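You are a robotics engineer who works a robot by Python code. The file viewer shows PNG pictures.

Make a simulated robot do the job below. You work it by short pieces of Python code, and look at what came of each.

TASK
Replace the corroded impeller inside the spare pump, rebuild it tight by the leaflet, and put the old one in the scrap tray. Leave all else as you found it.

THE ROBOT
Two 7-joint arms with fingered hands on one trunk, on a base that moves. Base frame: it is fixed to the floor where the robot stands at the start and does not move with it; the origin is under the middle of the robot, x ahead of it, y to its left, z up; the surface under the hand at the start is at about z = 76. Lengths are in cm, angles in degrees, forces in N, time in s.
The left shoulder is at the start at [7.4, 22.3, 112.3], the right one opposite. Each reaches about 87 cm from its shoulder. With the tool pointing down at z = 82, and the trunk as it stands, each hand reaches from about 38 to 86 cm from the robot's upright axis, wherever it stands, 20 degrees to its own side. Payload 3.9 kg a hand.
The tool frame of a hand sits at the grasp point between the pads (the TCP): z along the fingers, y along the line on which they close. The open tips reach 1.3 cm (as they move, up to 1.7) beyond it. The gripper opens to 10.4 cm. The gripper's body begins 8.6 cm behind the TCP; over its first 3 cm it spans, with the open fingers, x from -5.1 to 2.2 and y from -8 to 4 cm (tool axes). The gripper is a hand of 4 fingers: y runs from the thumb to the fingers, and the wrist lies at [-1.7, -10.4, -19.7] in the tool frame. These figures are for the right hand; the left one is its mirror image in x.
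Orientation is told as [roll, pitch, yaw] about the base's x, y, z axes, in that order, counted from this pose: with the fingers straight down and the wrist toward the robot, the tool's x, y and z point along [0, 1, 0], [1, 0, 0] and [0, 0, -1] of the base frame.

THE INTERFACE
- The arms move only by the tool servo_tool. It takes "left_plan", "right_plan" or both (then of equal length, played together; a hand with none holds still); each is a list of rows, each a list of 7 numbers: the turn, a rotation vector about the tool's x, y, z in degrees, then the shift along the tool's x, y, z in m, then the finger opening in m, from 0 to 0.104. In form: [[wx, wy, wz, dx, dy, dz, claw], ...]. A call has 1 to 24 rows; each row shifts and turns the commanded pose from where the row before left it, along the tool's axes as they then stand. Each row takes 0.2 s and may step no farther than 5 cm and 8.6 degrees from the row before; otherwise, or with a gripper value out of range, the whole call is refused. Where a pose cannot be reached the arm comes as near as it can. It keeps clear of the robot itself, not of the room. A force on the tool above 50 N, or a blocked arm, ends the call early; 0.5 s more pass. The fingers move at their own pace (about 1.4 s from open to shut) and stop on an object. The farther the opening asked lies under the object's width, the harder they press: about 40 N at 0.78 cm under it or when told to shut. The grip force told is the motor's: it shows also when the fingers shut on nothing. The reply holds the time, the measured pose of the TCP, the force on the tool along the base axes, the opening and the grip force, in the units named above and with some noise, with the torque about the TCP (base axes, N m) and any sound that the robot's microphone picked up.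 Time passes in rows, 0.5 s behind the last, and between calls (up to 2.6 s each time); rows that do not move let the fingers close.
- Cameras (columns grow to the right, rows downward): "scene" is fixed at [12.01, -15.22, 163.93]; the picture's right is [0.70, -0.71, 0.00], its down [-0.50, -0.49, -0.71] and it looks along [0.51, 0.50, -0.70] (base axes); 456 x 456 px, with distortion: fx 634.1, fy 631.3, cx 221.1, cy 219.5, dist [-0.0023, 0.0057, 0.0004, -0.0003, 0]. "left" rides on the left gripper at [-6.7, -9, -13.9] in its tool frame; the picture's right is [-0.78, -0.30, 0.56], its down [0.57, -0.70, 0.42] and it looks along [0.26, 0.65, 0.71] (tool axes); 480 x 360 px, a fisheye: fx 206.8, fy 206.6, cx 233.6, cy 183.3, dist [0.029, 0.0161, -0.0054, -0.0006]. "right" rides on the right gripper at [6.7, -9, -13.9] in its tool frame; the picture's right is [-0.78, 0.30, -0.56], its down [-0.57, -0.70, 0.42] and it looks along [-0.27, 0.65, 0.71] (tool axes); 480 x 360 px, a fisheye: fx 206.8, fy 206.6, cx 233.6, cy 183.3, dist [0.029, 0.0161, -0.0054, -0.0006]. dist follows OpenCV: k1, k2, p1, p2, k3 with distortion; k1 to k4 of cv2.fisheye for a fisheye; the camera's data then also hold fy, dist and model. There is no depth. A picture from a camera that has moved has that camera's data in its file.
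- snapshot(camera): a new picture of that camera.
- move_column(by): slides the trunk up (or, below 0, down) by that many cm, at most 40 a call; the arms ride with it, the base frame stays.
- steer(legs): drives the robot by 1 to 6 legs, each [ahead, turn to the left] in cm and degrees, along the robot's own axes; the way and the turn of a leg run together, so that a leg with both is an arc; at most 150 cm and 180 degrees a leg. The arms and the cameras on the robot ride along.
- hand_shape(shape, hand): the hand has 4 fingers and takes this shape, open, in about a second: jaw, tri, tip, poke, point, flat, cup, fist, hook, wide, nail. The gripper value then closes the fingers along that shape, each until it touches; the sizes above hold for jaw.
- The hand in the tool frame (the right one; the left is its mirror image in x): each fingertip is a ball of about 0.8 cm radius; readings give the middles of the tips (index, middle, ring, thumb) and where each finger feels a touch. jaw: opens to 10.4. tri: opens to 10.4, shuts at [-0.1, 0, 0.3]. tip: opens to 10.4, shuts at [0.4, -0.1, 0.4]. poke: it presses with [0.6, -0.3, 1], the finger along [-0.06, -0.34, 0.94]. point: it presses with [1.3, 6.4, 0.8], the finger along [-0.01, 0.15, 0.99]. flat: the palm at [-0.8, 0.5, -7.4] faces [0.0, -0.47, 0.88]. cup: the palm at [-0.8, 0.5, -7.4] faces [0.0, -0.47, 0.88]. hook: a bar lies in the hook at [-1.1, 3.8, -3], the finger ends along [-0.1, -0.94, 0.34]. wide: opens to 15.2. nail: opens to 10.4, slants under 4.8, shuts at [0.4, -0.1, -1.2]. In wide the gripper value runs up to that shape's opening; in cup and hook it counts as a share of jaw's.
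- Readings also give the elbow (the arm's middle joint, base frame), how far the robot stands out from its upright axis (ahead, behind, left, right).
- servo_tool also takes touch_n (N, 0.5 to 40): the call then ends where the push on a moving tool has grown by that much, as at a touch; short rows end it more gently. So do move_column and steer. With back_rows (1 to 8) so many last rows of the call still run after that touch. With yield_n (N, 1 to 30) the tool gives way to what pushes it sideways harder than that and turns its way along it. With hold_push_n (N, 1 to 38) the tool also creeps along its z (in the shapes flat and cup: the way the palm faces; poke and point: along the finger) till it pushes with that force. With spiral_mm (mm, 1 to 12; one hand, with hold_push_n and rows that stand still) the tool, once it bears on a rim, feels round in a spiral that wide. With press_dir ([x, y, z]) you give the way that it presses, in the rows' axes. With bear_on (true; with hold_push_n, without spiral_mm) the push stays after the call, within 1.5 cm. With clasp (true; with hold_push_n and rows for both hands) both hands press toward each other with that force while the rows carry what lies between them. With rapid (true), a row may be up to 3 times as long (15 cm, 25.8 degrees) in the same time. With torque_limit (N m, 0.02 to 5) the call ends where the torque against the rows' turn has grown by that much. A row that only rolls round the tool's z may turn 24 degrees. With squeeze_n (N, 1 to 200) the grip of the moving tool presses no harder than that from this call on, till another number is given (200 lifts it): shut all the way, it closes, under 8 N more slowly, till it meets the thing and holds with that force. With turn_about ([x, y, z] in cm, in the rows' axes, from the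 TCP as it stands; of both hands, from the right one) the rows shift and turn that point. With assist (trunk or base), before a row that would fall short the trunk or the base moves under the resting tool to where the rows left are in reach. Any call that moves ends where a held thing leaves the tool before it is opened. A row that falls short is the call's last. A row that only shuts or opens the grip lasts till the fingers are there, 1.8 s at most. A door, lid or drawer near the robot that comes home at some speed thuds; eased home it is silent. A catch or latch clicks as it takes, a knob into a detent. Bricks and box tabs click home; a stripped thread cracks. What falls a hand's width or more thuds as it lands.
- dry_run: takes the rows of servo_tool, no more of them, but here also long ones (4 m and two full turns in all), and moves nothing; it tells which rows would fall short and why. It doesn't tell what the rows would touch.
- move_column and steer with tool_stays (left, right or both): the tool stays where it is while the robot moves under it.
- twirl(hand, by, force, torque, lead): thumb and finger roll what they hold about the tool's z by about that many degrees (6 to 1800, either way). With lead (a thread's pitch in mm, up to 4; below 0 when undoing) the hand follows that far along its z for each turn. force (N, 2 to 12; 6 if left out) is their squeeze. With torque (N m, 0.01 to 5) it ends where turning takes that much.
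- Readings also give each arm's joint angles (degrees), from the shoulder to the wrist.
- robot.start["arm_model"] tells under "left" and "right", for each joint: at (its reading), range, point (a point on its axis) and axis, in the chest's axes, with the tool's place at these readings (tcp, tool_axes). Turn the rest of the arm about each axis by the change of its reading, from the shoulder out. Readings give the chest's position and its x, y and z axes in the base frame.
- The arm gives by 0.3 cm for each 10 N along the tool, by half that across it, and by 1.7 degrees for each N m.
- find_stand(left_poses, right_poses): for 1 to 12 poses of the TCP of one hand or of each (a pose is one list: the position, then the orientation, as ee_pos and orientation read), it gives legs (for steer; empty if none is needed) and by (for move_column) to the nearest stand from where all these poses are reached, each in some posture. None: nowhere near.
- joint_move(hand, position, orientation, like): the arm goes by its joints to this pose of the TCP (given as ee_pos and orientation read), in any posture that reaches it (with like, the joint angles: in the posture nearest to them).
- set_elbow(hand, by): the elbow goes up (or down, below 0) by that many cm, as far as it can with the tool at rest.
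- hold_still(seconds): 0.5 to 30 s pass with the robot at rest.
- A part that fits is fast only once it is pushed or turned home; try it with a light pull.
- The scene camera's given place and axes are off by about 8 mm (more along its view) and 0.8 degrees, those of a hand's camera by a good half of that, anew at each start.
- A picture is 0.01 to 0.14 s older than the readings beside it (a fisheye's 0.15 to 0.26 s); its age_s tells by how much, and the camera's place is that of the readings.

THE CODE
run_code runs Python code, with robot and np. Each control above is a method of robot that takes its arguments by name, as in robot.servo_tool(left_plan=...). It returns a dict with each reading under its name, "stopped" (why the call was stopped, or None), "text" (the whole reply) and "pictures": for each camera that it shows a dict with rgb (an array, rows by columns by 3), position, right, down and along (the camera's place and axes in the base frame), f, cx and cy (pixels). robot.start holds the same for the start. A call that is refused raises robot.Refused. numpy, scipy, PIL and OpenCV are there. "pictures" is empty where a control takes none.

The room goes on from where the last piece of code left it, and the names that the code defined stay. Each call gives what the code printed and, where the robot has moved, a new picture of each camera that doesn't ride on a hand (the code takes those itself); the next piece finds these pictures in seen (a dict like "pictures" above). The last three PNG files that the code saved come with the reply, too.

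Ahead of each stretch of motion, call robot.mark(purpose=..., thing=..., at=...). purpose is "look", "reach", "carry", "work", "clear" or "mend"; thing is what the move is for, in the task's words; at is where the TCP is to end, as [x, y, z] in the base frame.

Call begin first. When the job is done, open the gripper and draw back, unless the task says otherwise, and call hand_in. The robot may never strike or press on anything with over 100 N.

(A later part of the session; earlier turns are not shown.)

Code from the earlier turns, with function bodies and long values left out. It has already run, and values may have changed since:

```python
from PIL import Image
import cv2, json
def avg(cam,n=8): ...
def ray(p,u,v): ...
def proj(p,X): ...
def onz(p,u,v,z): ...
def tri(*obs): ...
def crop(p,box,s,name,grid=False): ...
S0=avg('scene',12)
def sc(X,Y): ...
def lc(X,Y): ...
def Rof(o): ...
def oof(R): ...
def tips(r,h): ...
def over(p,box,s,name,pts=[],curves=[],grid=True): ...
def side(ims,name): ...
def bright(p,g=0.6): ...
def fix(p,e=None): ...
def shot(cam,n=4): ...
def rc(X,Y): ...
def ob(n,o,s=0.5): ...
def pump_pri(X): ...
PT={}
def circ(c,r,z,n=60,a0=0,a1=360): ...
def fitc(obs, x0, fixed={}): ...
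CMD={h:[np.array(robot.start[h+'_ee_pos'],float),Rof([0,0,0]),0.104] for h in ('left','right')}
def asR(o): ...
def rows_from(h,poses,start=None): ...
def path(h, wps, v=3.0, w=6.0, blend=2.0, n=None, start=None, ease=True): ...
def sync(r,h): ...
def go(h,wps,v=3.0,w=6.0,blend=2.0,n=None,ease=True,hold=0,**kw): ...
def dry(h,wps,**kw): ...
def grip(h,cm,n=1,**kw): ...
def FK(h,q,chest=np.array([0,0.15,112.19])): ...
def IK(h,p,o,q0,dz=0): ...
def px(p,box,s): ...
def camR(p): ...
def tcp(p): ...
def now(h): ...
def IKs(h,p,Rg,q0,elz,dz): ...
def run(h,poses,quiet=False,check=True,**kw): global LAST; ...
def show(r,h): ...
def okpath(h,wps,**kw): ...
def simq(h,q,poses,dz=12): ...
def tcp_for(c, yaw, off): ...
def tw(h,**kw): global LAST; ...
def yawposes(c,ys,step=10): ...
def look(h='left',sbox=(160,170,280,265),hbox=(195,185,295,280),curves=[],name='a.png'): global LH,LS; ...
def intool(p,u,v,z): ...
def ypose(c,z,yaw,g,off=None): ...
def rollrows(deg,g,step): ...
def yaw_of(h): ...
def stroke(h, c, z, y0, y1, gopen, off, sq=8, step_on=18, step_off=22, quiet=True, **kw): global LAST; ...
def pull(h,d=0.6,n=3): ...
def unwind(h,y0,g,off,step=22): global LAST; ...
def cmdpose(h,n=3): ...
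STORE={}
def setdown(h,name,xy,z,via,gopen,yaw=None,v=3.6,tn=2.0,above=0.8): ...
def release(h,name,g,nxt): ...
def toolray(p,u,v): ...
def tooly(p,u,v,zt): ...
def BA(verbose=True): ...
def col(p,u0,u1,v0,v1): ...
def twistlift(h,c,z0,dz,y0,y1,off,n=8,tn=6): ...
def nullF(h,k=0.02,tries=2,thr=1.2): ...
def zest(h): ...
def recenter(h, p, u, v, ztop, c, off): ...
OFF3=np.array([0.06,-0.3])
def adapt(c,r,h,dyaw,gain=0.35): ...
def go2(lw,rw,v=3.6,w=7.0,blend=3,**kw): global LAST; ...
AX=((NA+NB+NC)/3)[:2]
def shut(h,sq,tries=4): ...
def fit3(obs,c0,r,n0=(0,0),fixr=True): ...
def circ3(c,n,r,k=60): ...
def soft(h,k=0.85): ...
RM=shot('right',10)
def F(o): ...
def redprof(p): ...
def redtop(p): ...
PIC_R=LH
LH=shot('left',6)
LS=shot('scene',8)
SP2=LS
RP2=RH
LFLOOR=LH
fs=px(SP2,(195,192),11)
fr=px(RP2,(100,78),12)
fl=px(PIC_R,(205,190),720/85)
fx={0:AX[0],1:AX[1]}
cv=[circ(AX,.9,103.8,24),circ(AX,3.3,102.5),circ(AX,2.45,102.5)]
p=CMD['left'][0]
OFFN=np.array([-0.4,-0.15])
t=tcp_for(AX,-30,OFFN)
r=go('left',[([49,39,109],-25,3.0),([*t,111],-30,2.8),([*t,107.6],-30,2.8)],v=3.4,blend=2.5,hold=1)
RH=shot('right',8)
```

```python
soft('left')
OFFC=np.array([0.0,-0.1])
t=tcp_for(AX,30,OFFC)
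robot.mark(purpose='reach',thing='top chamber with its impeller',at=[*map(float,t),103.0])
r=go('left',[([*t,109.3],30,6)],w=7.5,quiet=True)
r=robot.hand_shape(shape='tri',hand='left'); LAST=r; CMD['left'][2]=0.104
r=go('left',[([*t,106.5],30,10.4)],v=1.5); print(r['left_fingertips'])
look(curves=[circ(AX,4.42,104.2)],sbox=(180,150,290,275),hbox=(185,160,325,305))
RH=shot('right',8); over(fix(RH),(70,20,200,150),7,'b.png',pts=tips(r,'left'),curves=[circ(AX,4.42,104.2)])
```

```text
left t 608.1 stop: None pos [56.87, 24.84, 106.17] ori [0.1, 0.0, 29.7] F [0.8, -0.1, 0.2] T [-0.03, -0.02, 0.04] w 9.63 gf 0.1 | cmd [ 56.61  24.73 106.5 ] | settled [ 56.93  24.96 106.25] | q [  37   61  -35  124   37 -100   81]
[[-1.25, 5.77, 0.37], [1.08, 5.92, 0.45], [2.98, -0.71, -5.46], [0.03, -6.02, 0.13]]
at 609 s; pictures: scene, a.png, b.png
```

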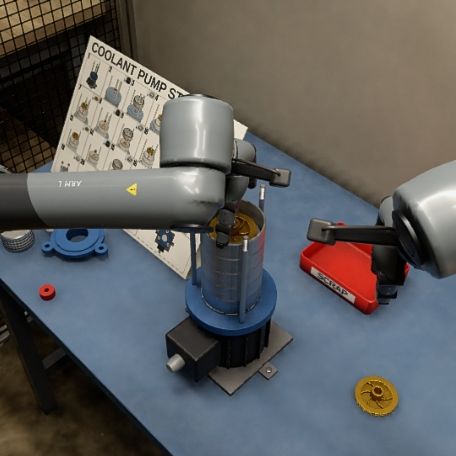

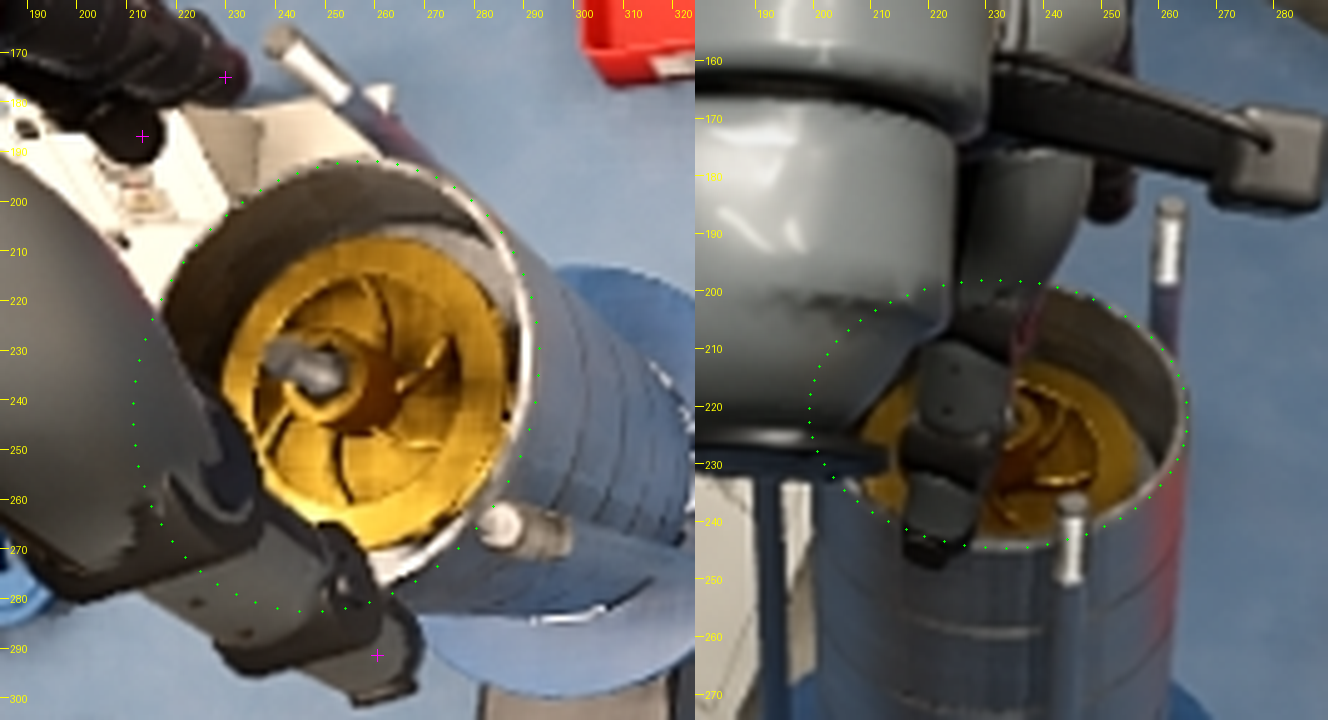

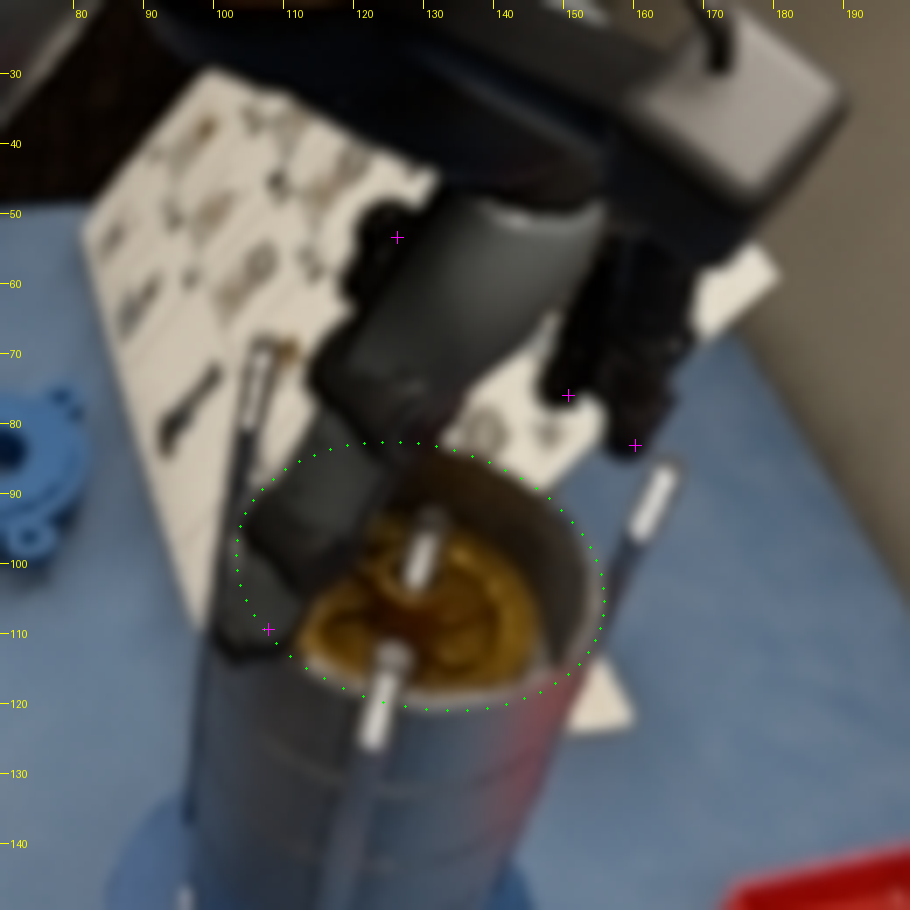

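```python
soft('left'); CMD['left'][1]=now('left')[1]
recenter('left',LH,240.5,231.6,105.59,AX,OFFC)
t=tcp_for(AX,33,OFFC)
r=go('left',[([*t,105.3],33),([*t,103.0],33)],v=0.9,blend=0.3,touch_n=3)
if not r['stopped']: r=shut('left',12)
look(curves=[circ(AX,4.42,104.2)],sbox=(180,150,290,275),hbox=(185,160,325,305))
```

```text
in tool [-0.09 -0.52  0.63] tcp by sight [56.94 25.01] cmd [ 56.86  24.87 106.26] read [56.87, 24.84, 106.17]
left t 612.9 stop: None pos [56.41, 24.65, 103.23] ori [0.0, 0.0, 33.0] F [0.8, -0.1, -0.4] T [0.01, -0.02, 0.01] w 9.68 gf 0.1 | cmd [ 56.61  24.73 103.  ] | settled [ 56.47  24.71 103.27] | q [  35   60  -38  123   33 -100   85]
   > left_touch: [[-0.96, 4.49, -1.08], -, -, -]
left t 614.9 stop: None pos [56.34, 24.64, 103.35] ori [0.0, 0.0, 33.0] F [-0.4, 0.2, 2.9] T [0.0, 0.07, 0.01] w 9.32 gf 10.0 | cmd [ 56.61  24.73 103.  ] | settled [ 56.38  24.49 103.42] | q [  35   60  -38  123   33 -100   85]
   > left_mean force: [0.6, -0.15, 2.66]
   > left_touch: [[-0.91, 4.42, -1.07], [0.85, 4.48, 0.38], -, [0.0, -4.58, -1.01]]
   tips [[-1.25, 5.53, 0.42], [1.09, 4.95, 0.39], [2.92, -0.59, -5.97], [0.03, -5.72, 0.18]]
at 615 s; pictures: scene, a.png
```

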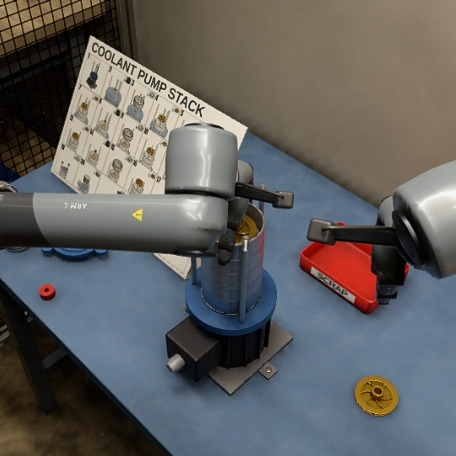

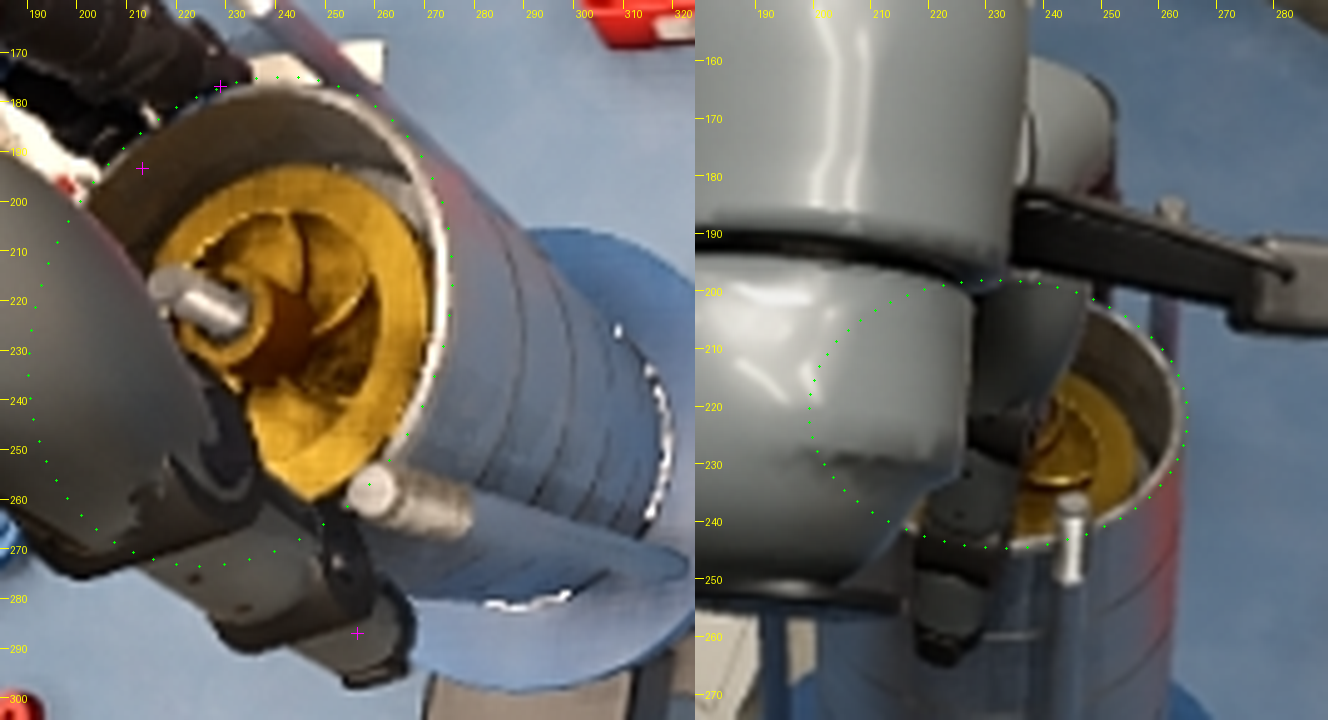

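```python
U5=dict(grip_pos=np.array(r['left_ee_pos']),pic0=LH)
robot.mark(purpose='work',thing='top chamber with its impeller',at=[*map(float,t),104.2])
r=go('left',[(CMD['left'][0]+[0,0,1.2],)],v=0.25,ease=False,touch_n=14)
P1=shot('left'); print(r['left_fingertips'])
if not r['stopped']:
    r=robot.hold_still(seconds=3); LAST=r; show(r,'left'); print(r['left_fingertips'])
P2=shot('left'); RH=shot('right',6)
side([over(fix(q),(190,165,300,295),4.5,None) for q in (U5['pic0'],P1,P2)],'a.png')
over(fix(RH),(80,50,190,150),8,'b.png')
```

```text
left t 617.0 stop: None pos [56.32, 24.68, 104.38] ori [0.0, 0.0, 33.0] F [0.6, -0.2, -3.9] T [0.02, -0.02, 0.0] w 9.31 gf 12.1 | cmd [ 56.61  24.73 104.2 ] | settled [ 56.37  24.53 104.37] | q [  36   60  -37  124   35 -101   85]
   > left_touch: [[-0.98, 4.3, -0.97], [0.89, 4.45, 0.42], -, [-0.07, -4.53, -0.99]]
[[-1.25, 5.53, 0.42], [1.09, 4.95, 0.39], [3.02, -0.43, -6.39], [0.1, -5.51, 0.26]]
left t 620.0 stop: None pos [56.31, 24.7, 104.38] ori [0.1, 0.0, 33.0] F [0.7, 0.3, -3.9] T [0.02, 0.01, -0.01] w 9.31 gf 12.1 | cmd [ 56.61  24.73 104.2 ] | settled [ 56.35  24.56 104.37] | q [  36   60  -37  124   35 -101   85]
   > left_mean force: [-0.03, -0.03, -2.95]
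   > left_touch: [[-0.89, 4.41, -0.98], [0.87, 4.46, 0.39], -, [-0.09, -4.56, -1.04]]
[[-1.25, 5.53, 0.42], [1.09, 4.95, 0.39], [3.0, -0.55, -6.47], [-0.09, -5.6, 0.24]]
at 620 s; pictures: scene, a.png, b.png
```

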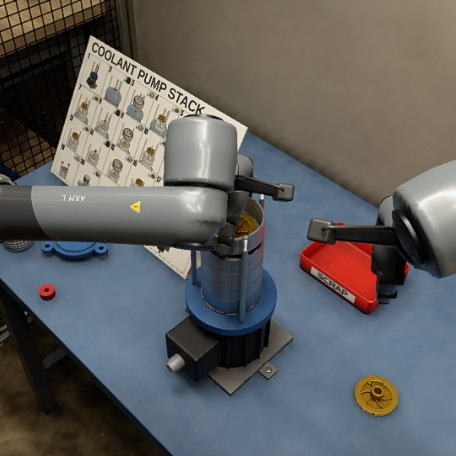

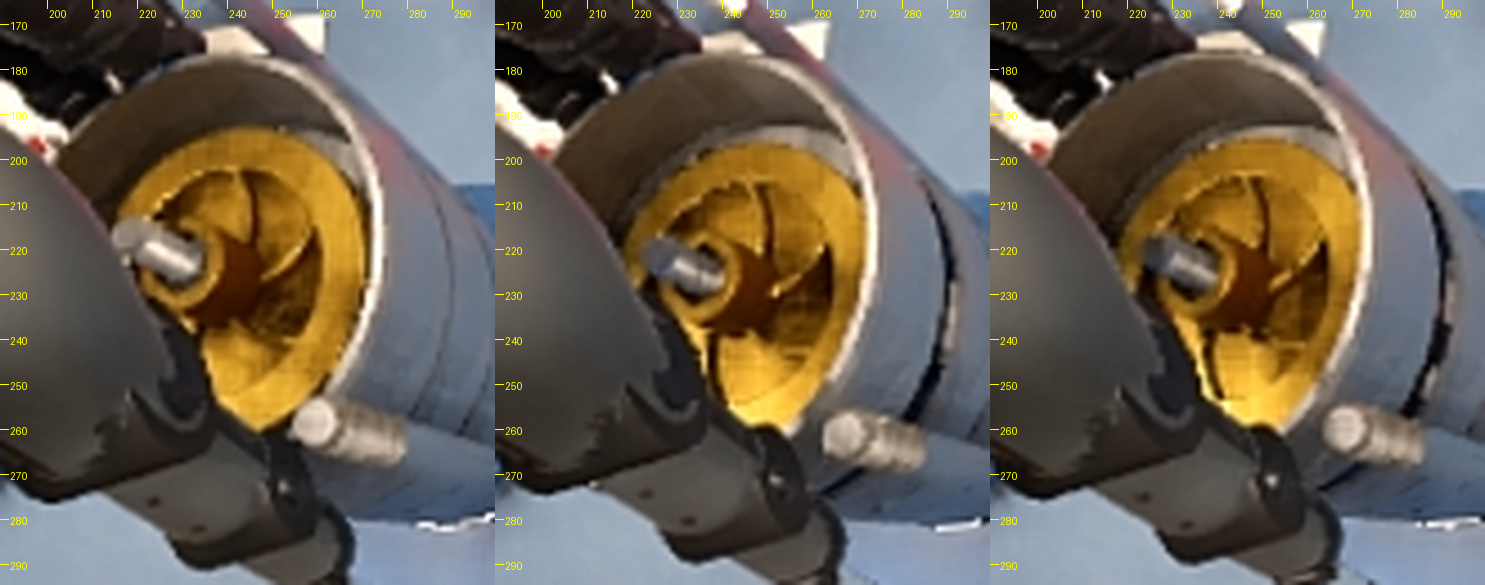

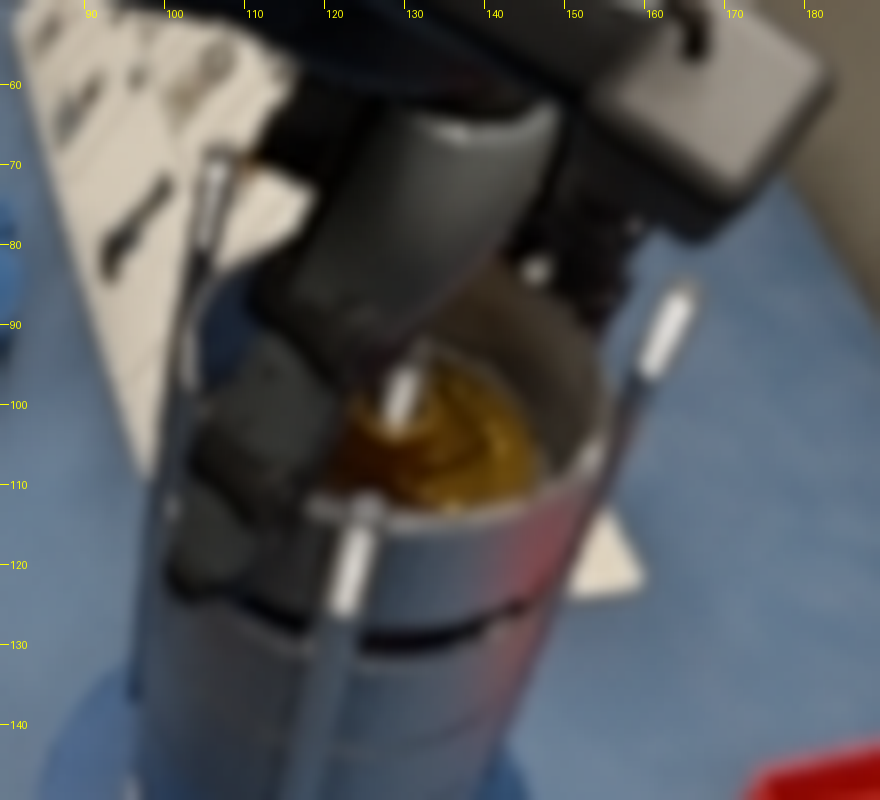

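```python
r=go('left',[(CMD['left'][0]+[0,0,6.6],)],v=0.45,ease=False,touch_n=5)
print(r['left_fingertips'])
P3=shot('left',6); RH=shot('right',6); LS=shot('scene',6); U5['pic_up']=P3
side([over(fix(P3),(190,165,330,295),6,None),over(fix(RH),(80,20,200,150),6,None)],'a.png')
over(fix(LS),(180,160,290,280),8,'b.png')
```

```text
left t 623.6 stop: None pos [56.33, 24.78, 111.09] ori [0.1, 0.0, 33.0] F [-0.3, -0.5, -2.2] T [-0.02, 0.01, 0.04] w 9.26 gf 12.2 | cmd [ 56.61  24.73 110.8 ] | settled [ 56.33  24.78 111.18] | q [  45   65  -35  125   45 -105   85]
   > left_touch: [[-0.87, 4.47, -1.06], [0.88, 4.45, 0.46], -, [-0.09, -4.54, -1.02]]
[[-1.17, 5.27, 0.34], [1.08, 5.0, 0.55], [3.0, -0.55, -6.47], [-0.01, -5.36, 0.3]]
at 624 s; pictures: scene, a.png, b.png
```

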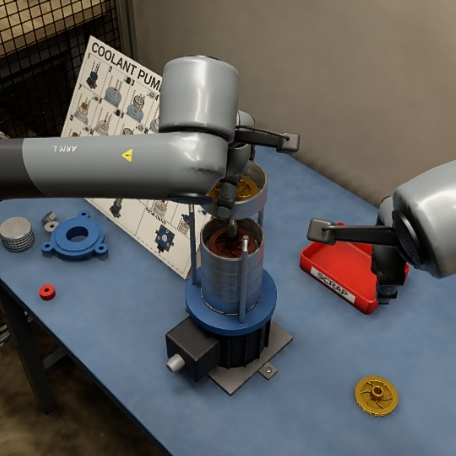

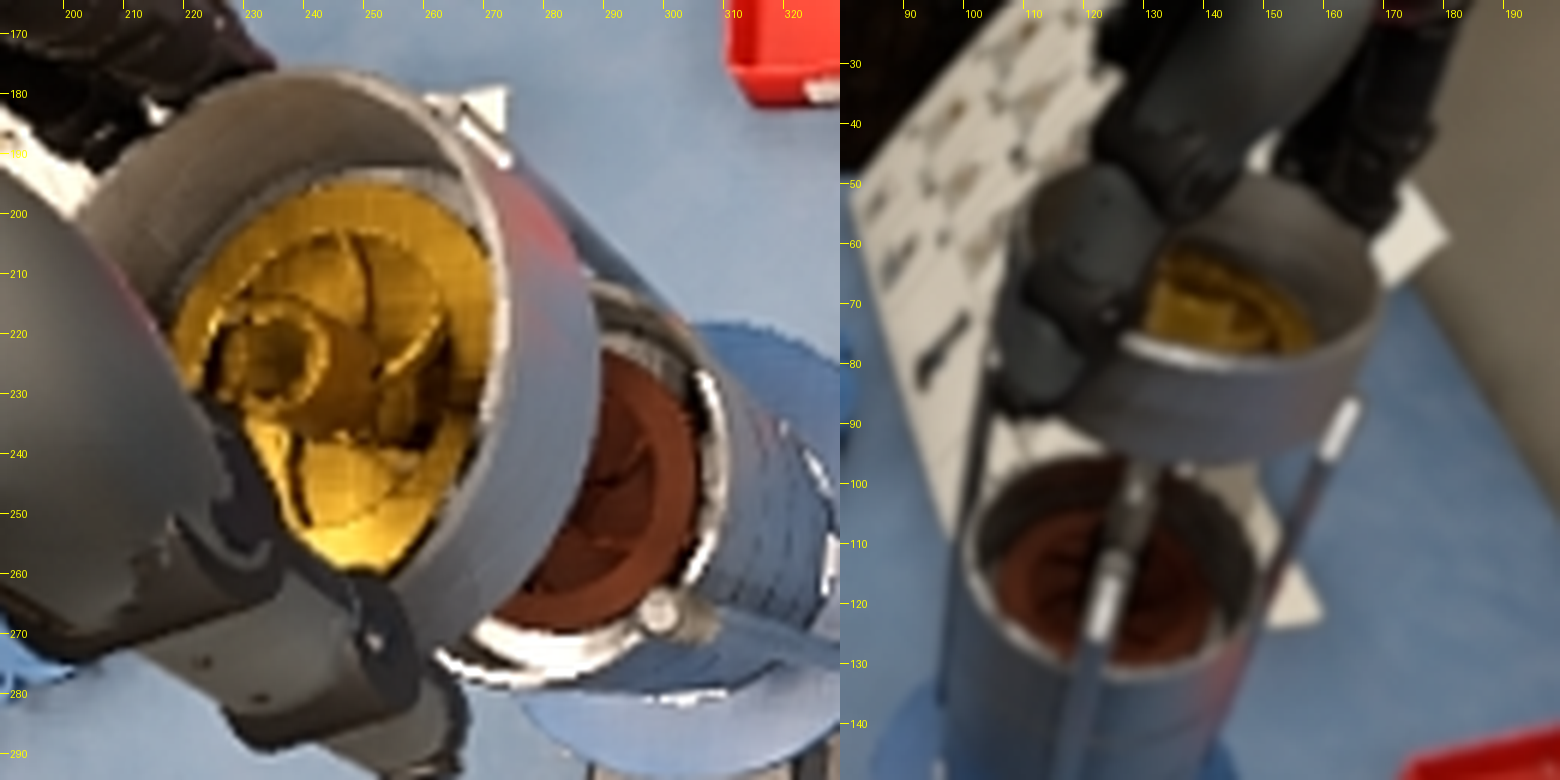

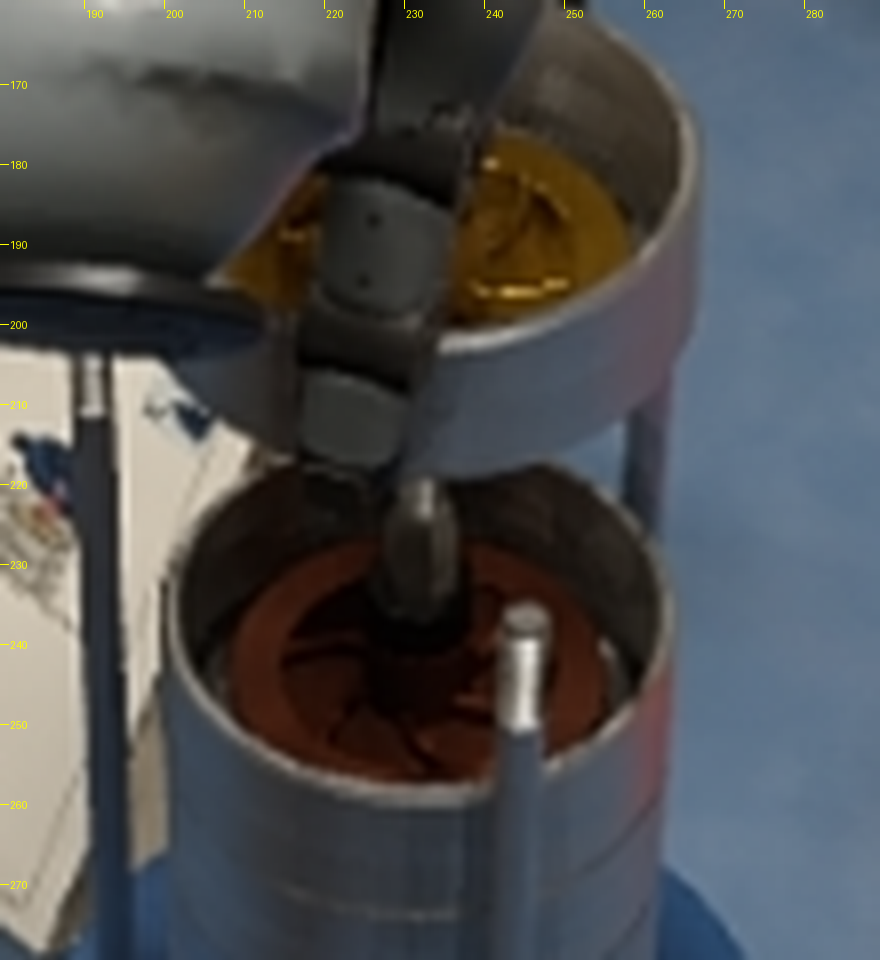

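```python
soft('left',0.8); CMD['left'][1]=Rof([0,0,33])
p=CMD['left'][0]
r=setdown('left','top chamber with its impeller',[46.5,43],78.1,[([48,40,111],),([46.5,43,100],)],10.4,v=2.6,above=0.9,tn=2.5)
LH=shot('left',6); LS=shot('scene',10); RH=shot('right',10); SP3=LS; RP3=RH; U5['pic_table']=LH
over(fix(LH),(190,165,330,295),6,'a.png')
side([over(fix(LS),(195,195,270,265),11,None),over(fix(RH),(95,85,160,140),12,None)],'b.png')
```

```text
left t 628.3 stop: None pos [46.13, 42.77, 78.87] ori [0.2, 0.3, 33.2] F [0.3, 0.0, -1.9] T [-0.02, 0.01, -0.02] w 9.06 gf 12.4 | cmd [46.5 43.  79. ] | settled [46.29 42.87 78.67] | q [-13  58 -23 109   8 -56  77]
   > left_touch: [[-1.01, 4.56, -0.7], [0.93, 4.39, 0.49], -, [-0.14, -4.48, -0.97]]
left t 629.5 stop: stopped in row 3 (left hand): the force on the tool changed by as much as was asked; the commanded pose now lies on the row's line, as far along as the tool got pos [46.22, 42.93, 78.85] ori [0.0, -0.1, 33.3] F [-0.6, 0.5, -1.4] T [0.01, -0.05, 0.0] w 9.07 gf 11.8 | cmd [46.22 42.93 78.85] | settled [46.24 42.97 78.67] | q [-13  58 -23 109   8 -56  77]
   > left_touch: [[-0.97, 4.6, -0.61], [0.81, 4.45, 0.53], -, [-0.11, -4.56, -1.02]]
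   > stopped in row 3 (left hand): the force on the tool changed by as much as was asked; the commanded pose now lies on the row's line, as far along as the tool got
at 629 s; pictures: scene, a.png, b.png
```

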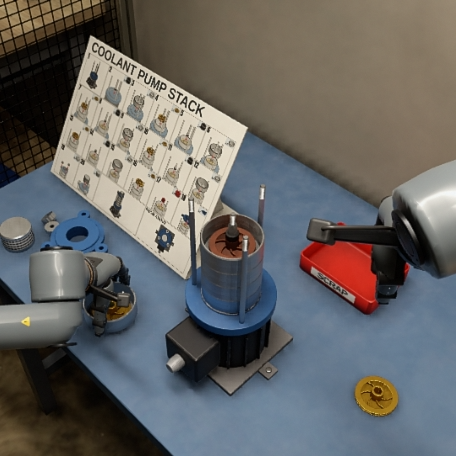

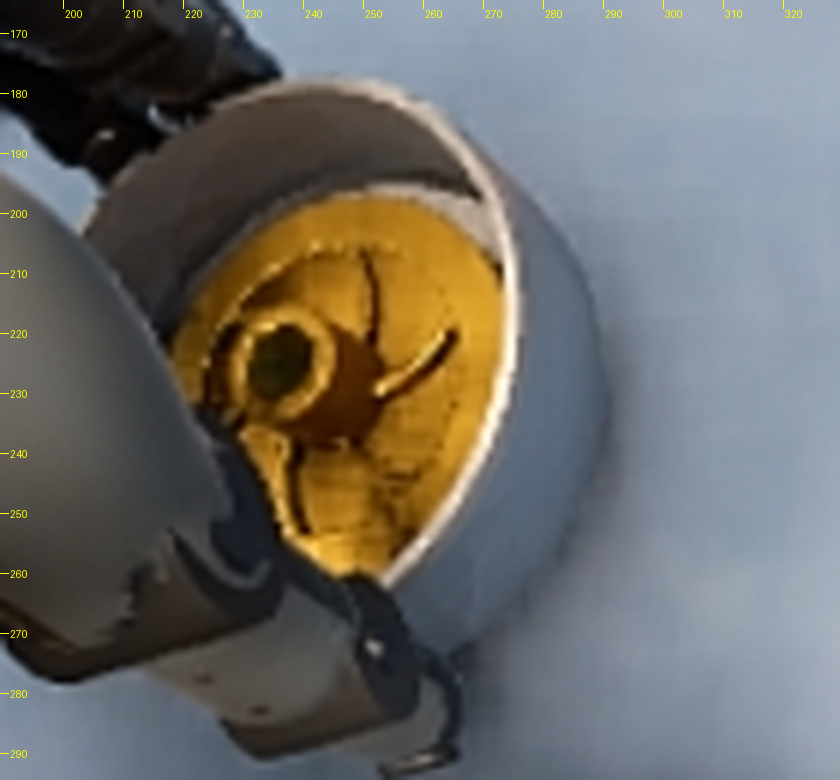

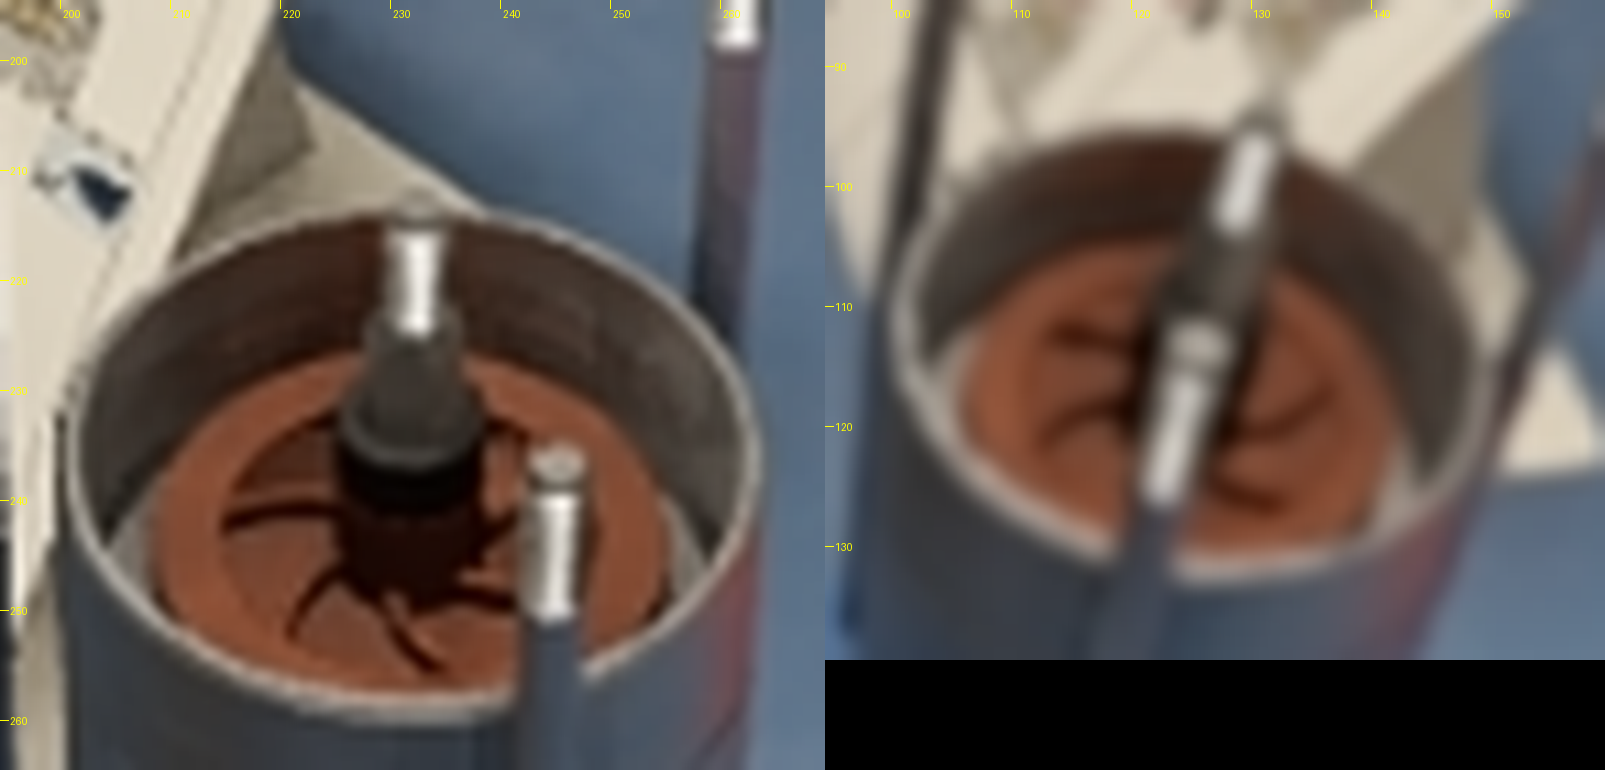

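```python
CMD['left'][1]=Rof([0,0,33])
r=go('left',[(CMD['left'][0]+[0,0,-0.3],)],v=0.15,ease=False,hold=2)
def rect(p,c,z,half=4.0,s=50,fx=True):
    n=int(2*half*s); g=(np.arange(n)+.5)/s-half
    Y,X=np.meshgrid(-g,-g)   # picture: up = +x, left = +y
    Pw=np.stack([c[0]+X.ravel(),c[1]+Y.ravel(),np.full(n*n,z)],1)
    uv=proj(fix(p) if fx else p,Pw).astype(np.float32).reshape(n,n,2)
    return cv2.remap(p['rgb'],uv[...,0],uv[...,1],cv2.INTER_CUBIC)
def gam(a,g=0.7): return Image.fromarray((255*(a/255.)**g).astype(np.uint8))
NEW=PT['hub'][:2]
side([gam(rect(SP2,AX,102.6,s=60)),gam(rect(SP3,AX,99.6,s=60)),gam(rect(S0,NEW,76.7,s=60))],'a.png')
a,R=tcp(U5['pic_table']); c5=onz(fix(U5['pic_table']),236.3,224.7,78.0); print(c5)
side([gam(rect(U5['pic_table'],c5,78.0,1.5,130)),gam(rect(U5['pic0'],AX,103.78,1.5,130)),gam(rect(PIC_R,AX,103.78,1.5,130)),gam(rect(S0,NEW,77.9,1.5,130))],'b.png')
```

```text
left t 630.8 stop: None pos [46.19, 42.86, 78.62] ori [0.2, -0.3, 33.4] F [-0.3, 1.8, 1.9] T [0.12, -0.2, 0.01] w 9.1 gf 11.6 | cmd [46.22 42.93 78.55] | settled [46.12 42.85 78.65] | q [-13  58 -23 108   7 -56  77]
   > left_mean force: [-0.21, 0.87, 2.79]
   > left_touch: [[-1.01, 4.47, -0.67], [0.91, 4.38, 0.47], -, [-0.13, -4.48, -1.04]]
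[46.49 43.23 78.  ]
at 631 s; pictures: scene, a.png, b.png
```

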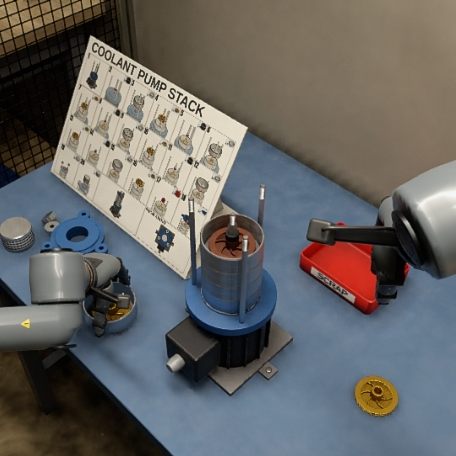

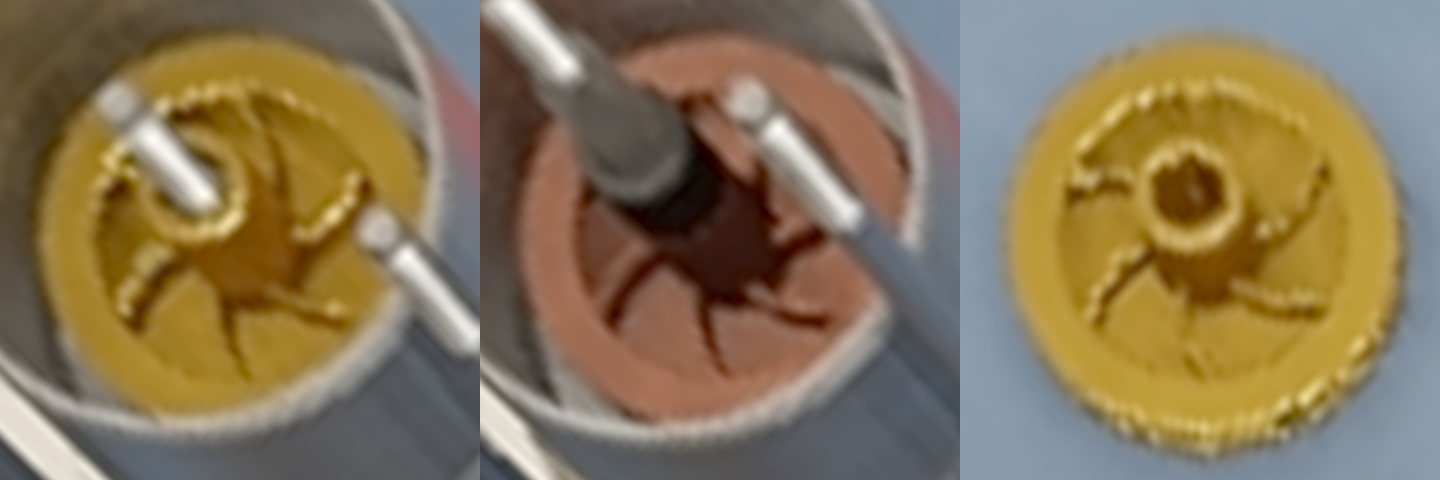

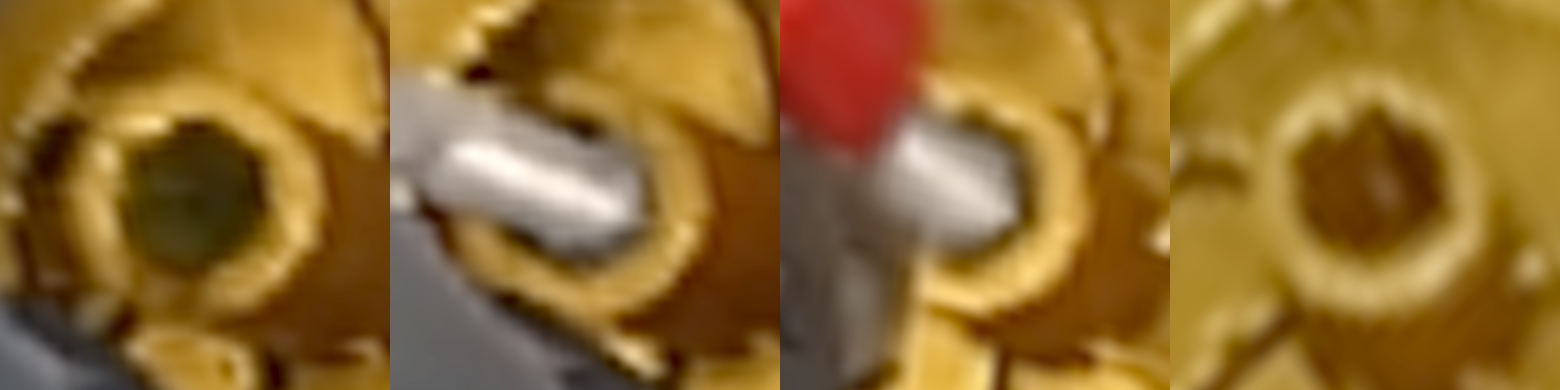

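```python
fs=px(SP3,(195,195),11); fx={0:AX[0],1:AX[1]}
print('spacer top',fitc([fs(337,425),fs(484,425),fs(410,472)],[*AX,.9,102],fx),'seam',fitc([fs(410,516)],[*AX,.9,100.8],{**fx,2:.9}),'hex top',fitc([fs(413,337)],[*AX,.33,103.6],{**fx,2:.33}))
print('ch4 top',fitc([fs(64,450),fs(762,450),fs(413,212),fs(413,715)],[*AX,4.4,101.2],fx))
STORE['top chamber with its impeller'].update(pos=np.array(r['left_ee_pos']),pic=shot('left'))
release('left','top chamber with its impeller',10.4,None)
p=CMD['left'][0]
t=tcp_for(AX,33,OFF3)
robot.mark(purpose='reach',thing='spacer',at=[*map(float,t),101.8])
r=go('left',[(p+[0,0,7],),([46.5,42,104],33,6),([50,35,112],33,3.5),([*t,111],33,2.9),([*t,106.2],33,2.9)],v=3.4,blend=2.2)
look(curves=[circ(AX,.9,102.0,24),circ(AX,4.42,101.2)],sbox=(180,150,290,275),hbox=(195,180,315,300))
```

```text
spacer top (array([ 56.53,  24.68,   0.92, 101.85]), array([ 0., -0., -0.])) seam (array([ 56.53,  24.68,   0.9 , 101.02]), array([0.])) hex top (array([ 56.53,  24.68,   0.33, 103.65]), array([-0.]))
ch4 top (array([ 56.53,  24.68,   4.36, 101.19]), array([-0.03,  0.06, -0.02, -0.02]))
left t 637.3 stop: None pos [56.97, 24.67, 106.14] ori [0.1, 0.2, 33.3] F [-0.2, 0.7, 0.1] T [0.04, 0.03, 0.0] w 2.95 gf 0.2 | cmd [ 56.81  24.79 106.2 ] | settled [ 57.09  24.78 105.99] | q [  43   65  -41  123   41 -100   88]
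at 637 s; pictures: scene, a.png
```

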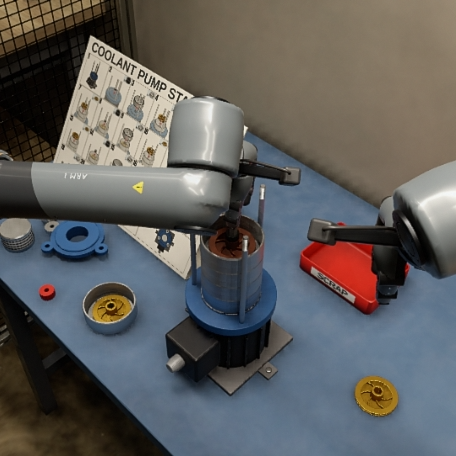

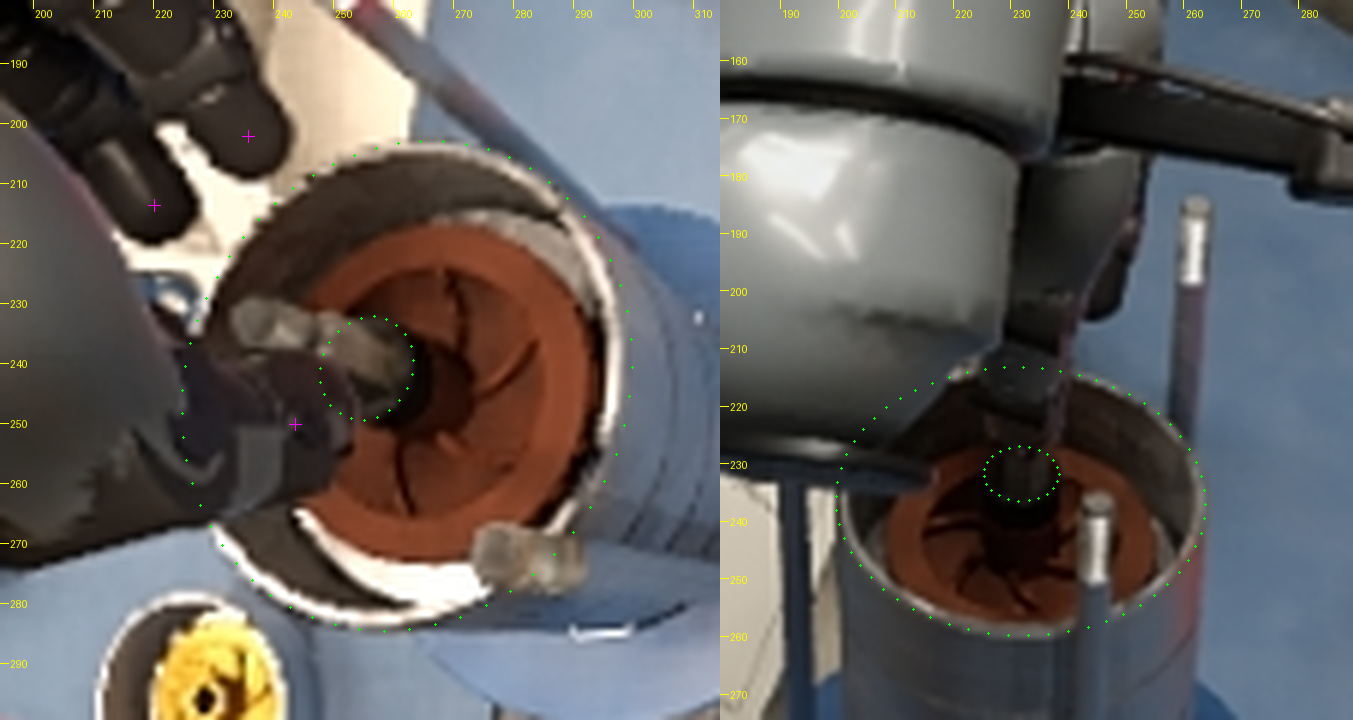

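```python
soft('left'); CMD['left'][1]=Rof([0,0,33.2])
recenter('left',LH,236.6,233.0,105.59,AX,OFF3)
t=tcp_for(AX,33,OFF3)
r=go('left',[([*t,105.0],33),([*t,101.8],33)],v=0.9,blend=0.3,touch_n=3)
if not r['stopped']: r=shut('left',7)
look(curves=[circ(AX,.9,101.85,24)],sbox=(180,150,290,275),hbox=(195,180,285,270))
RH=shot('right',6); over(fix(RH),(90,70,170,140),10,'b.png')
```

```text
in tool [ 0.24 -0.52  0.48] tcp by sight [57.09 24.75] cmd [ 57.    24.73 106.09] read [56.97, 24.67, 106.14]
left t 639.7 stop: None pos [56.81, 24.63, 101.88] ori [0.1, 0.2, 33.3] F [-0.9, 0.2, -0.4] T [0.0, 0.01, -0.01] w 2.95 gf 0.0 | cmd [ 56.81  24.79 101.8 ] | settled [ 56.81  24.62 101.77] | q [ 39  64 -44 123  36 -95  89]
left t 643.6 stop: None pos [56.81, 24.67, 101.84] ori [0.1, 0.2, 33.3] F [0.8, 0.6, 0.0] T [0.0, 0.0, 0.03] w 0.83 gf 4.5 | cmd [ 56.81  24.79 101.8 ] | settled [ 56.81  24.67 101.74] | q [ 39  64 -44 123  36 -95  89]
   > left_mean force: [-0.37, 1.01, 0.25]
   > left_touch: [[-0.24, 0.51, 0.4], [0.67, 0.13, 0.46], -, [-0.02, -1.28, 0.34]]
   tips [[-0.78, 0.98, 0.42], [1.19, 0.48, 0.44], [2.92, -0.47, -6.15], [-0.02, -1.91, 0.35]]
at 644 s; pictures: scene, a.png, b.png
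```

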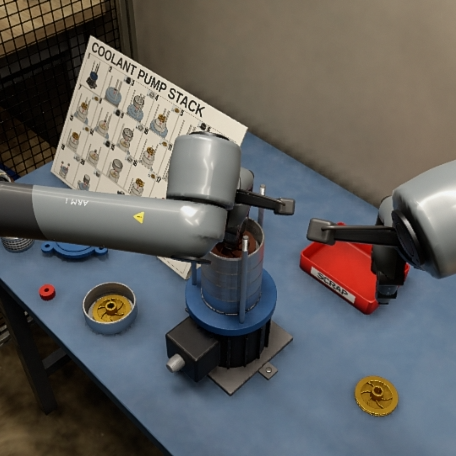

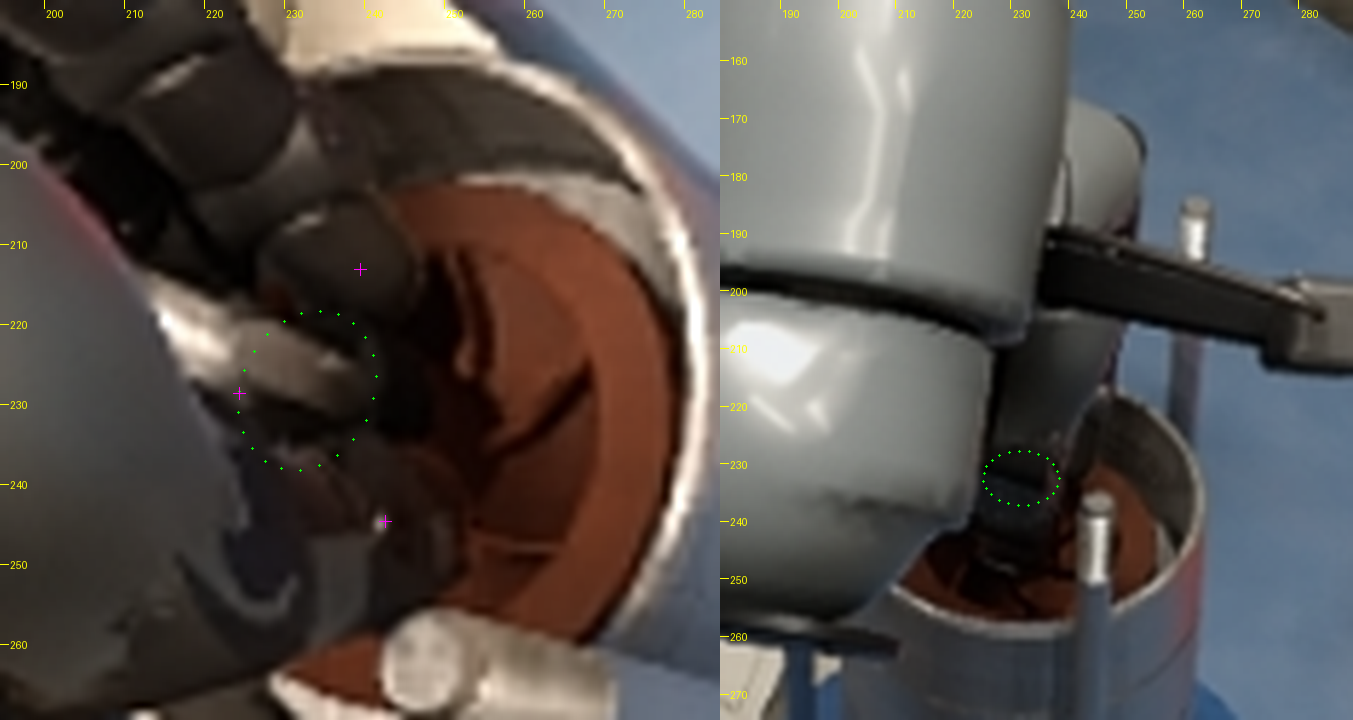

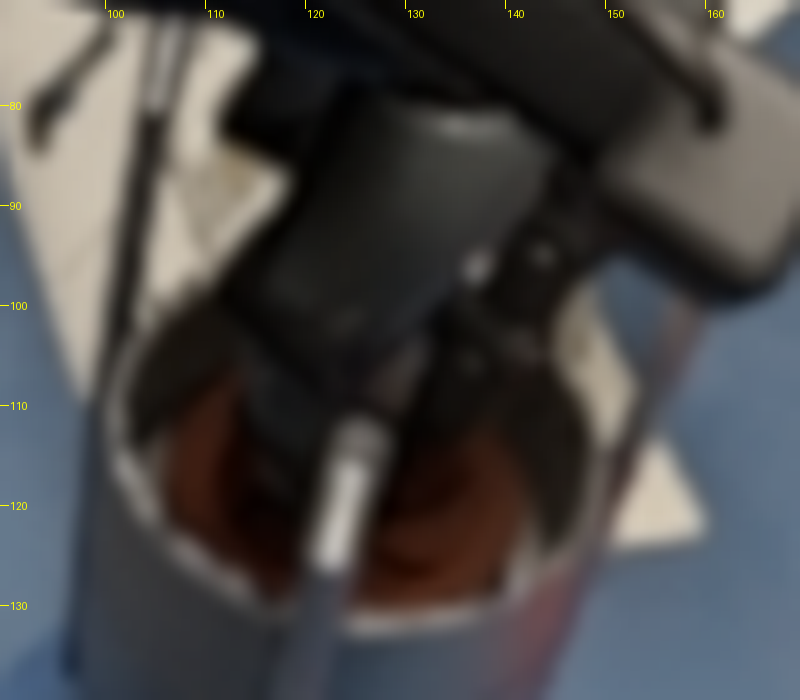

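```python
SPC=dict(grip=np.array(r['left_ee_pos']),pic=LH)
robot.mark(purpose='work',thing='spacer',at=[*map(float,t),108.0])
r=go('left',[(CMD['left'][0]+[0,0,6.2],)],v=0.45,ease=False,touch_n=4.5)
print(r['left_fingertips'])
look(sbox=(190,170,280,275),hbox=(205,195,285,270)); SPC['up']=LH
RH=shot('right',6); over(fix(RH),(90,50,180,140),9,'b.png')
```

```text
left t 646.8 stop: None pos [56.76, 24.74, 107.85] ori [0.0, 0.2, 33.3] F [0.0, -0.1, 0.5] T [0.03, 0.01, 0.02] w 0.99 gf 4.9 | cmd [ 56.81  24.79 108.  ] | settled [ 56.68  24.7  107.89] | q [  43   65  -39  124   42 -101   87]
   > left_touch: [[-0.39, 0.45, 0.45], [0.7, 0.08, 0.38], -, [-0.01, -1.25, 0.29]]
[[-0.78, 0.98, 0.42], [1.09, 0.61, 0.42], [2.92, -0.47, -6.15], [-0.02, -1.91, 0.15]]
at 647 s; pictures: scene, a.png, b.png
```

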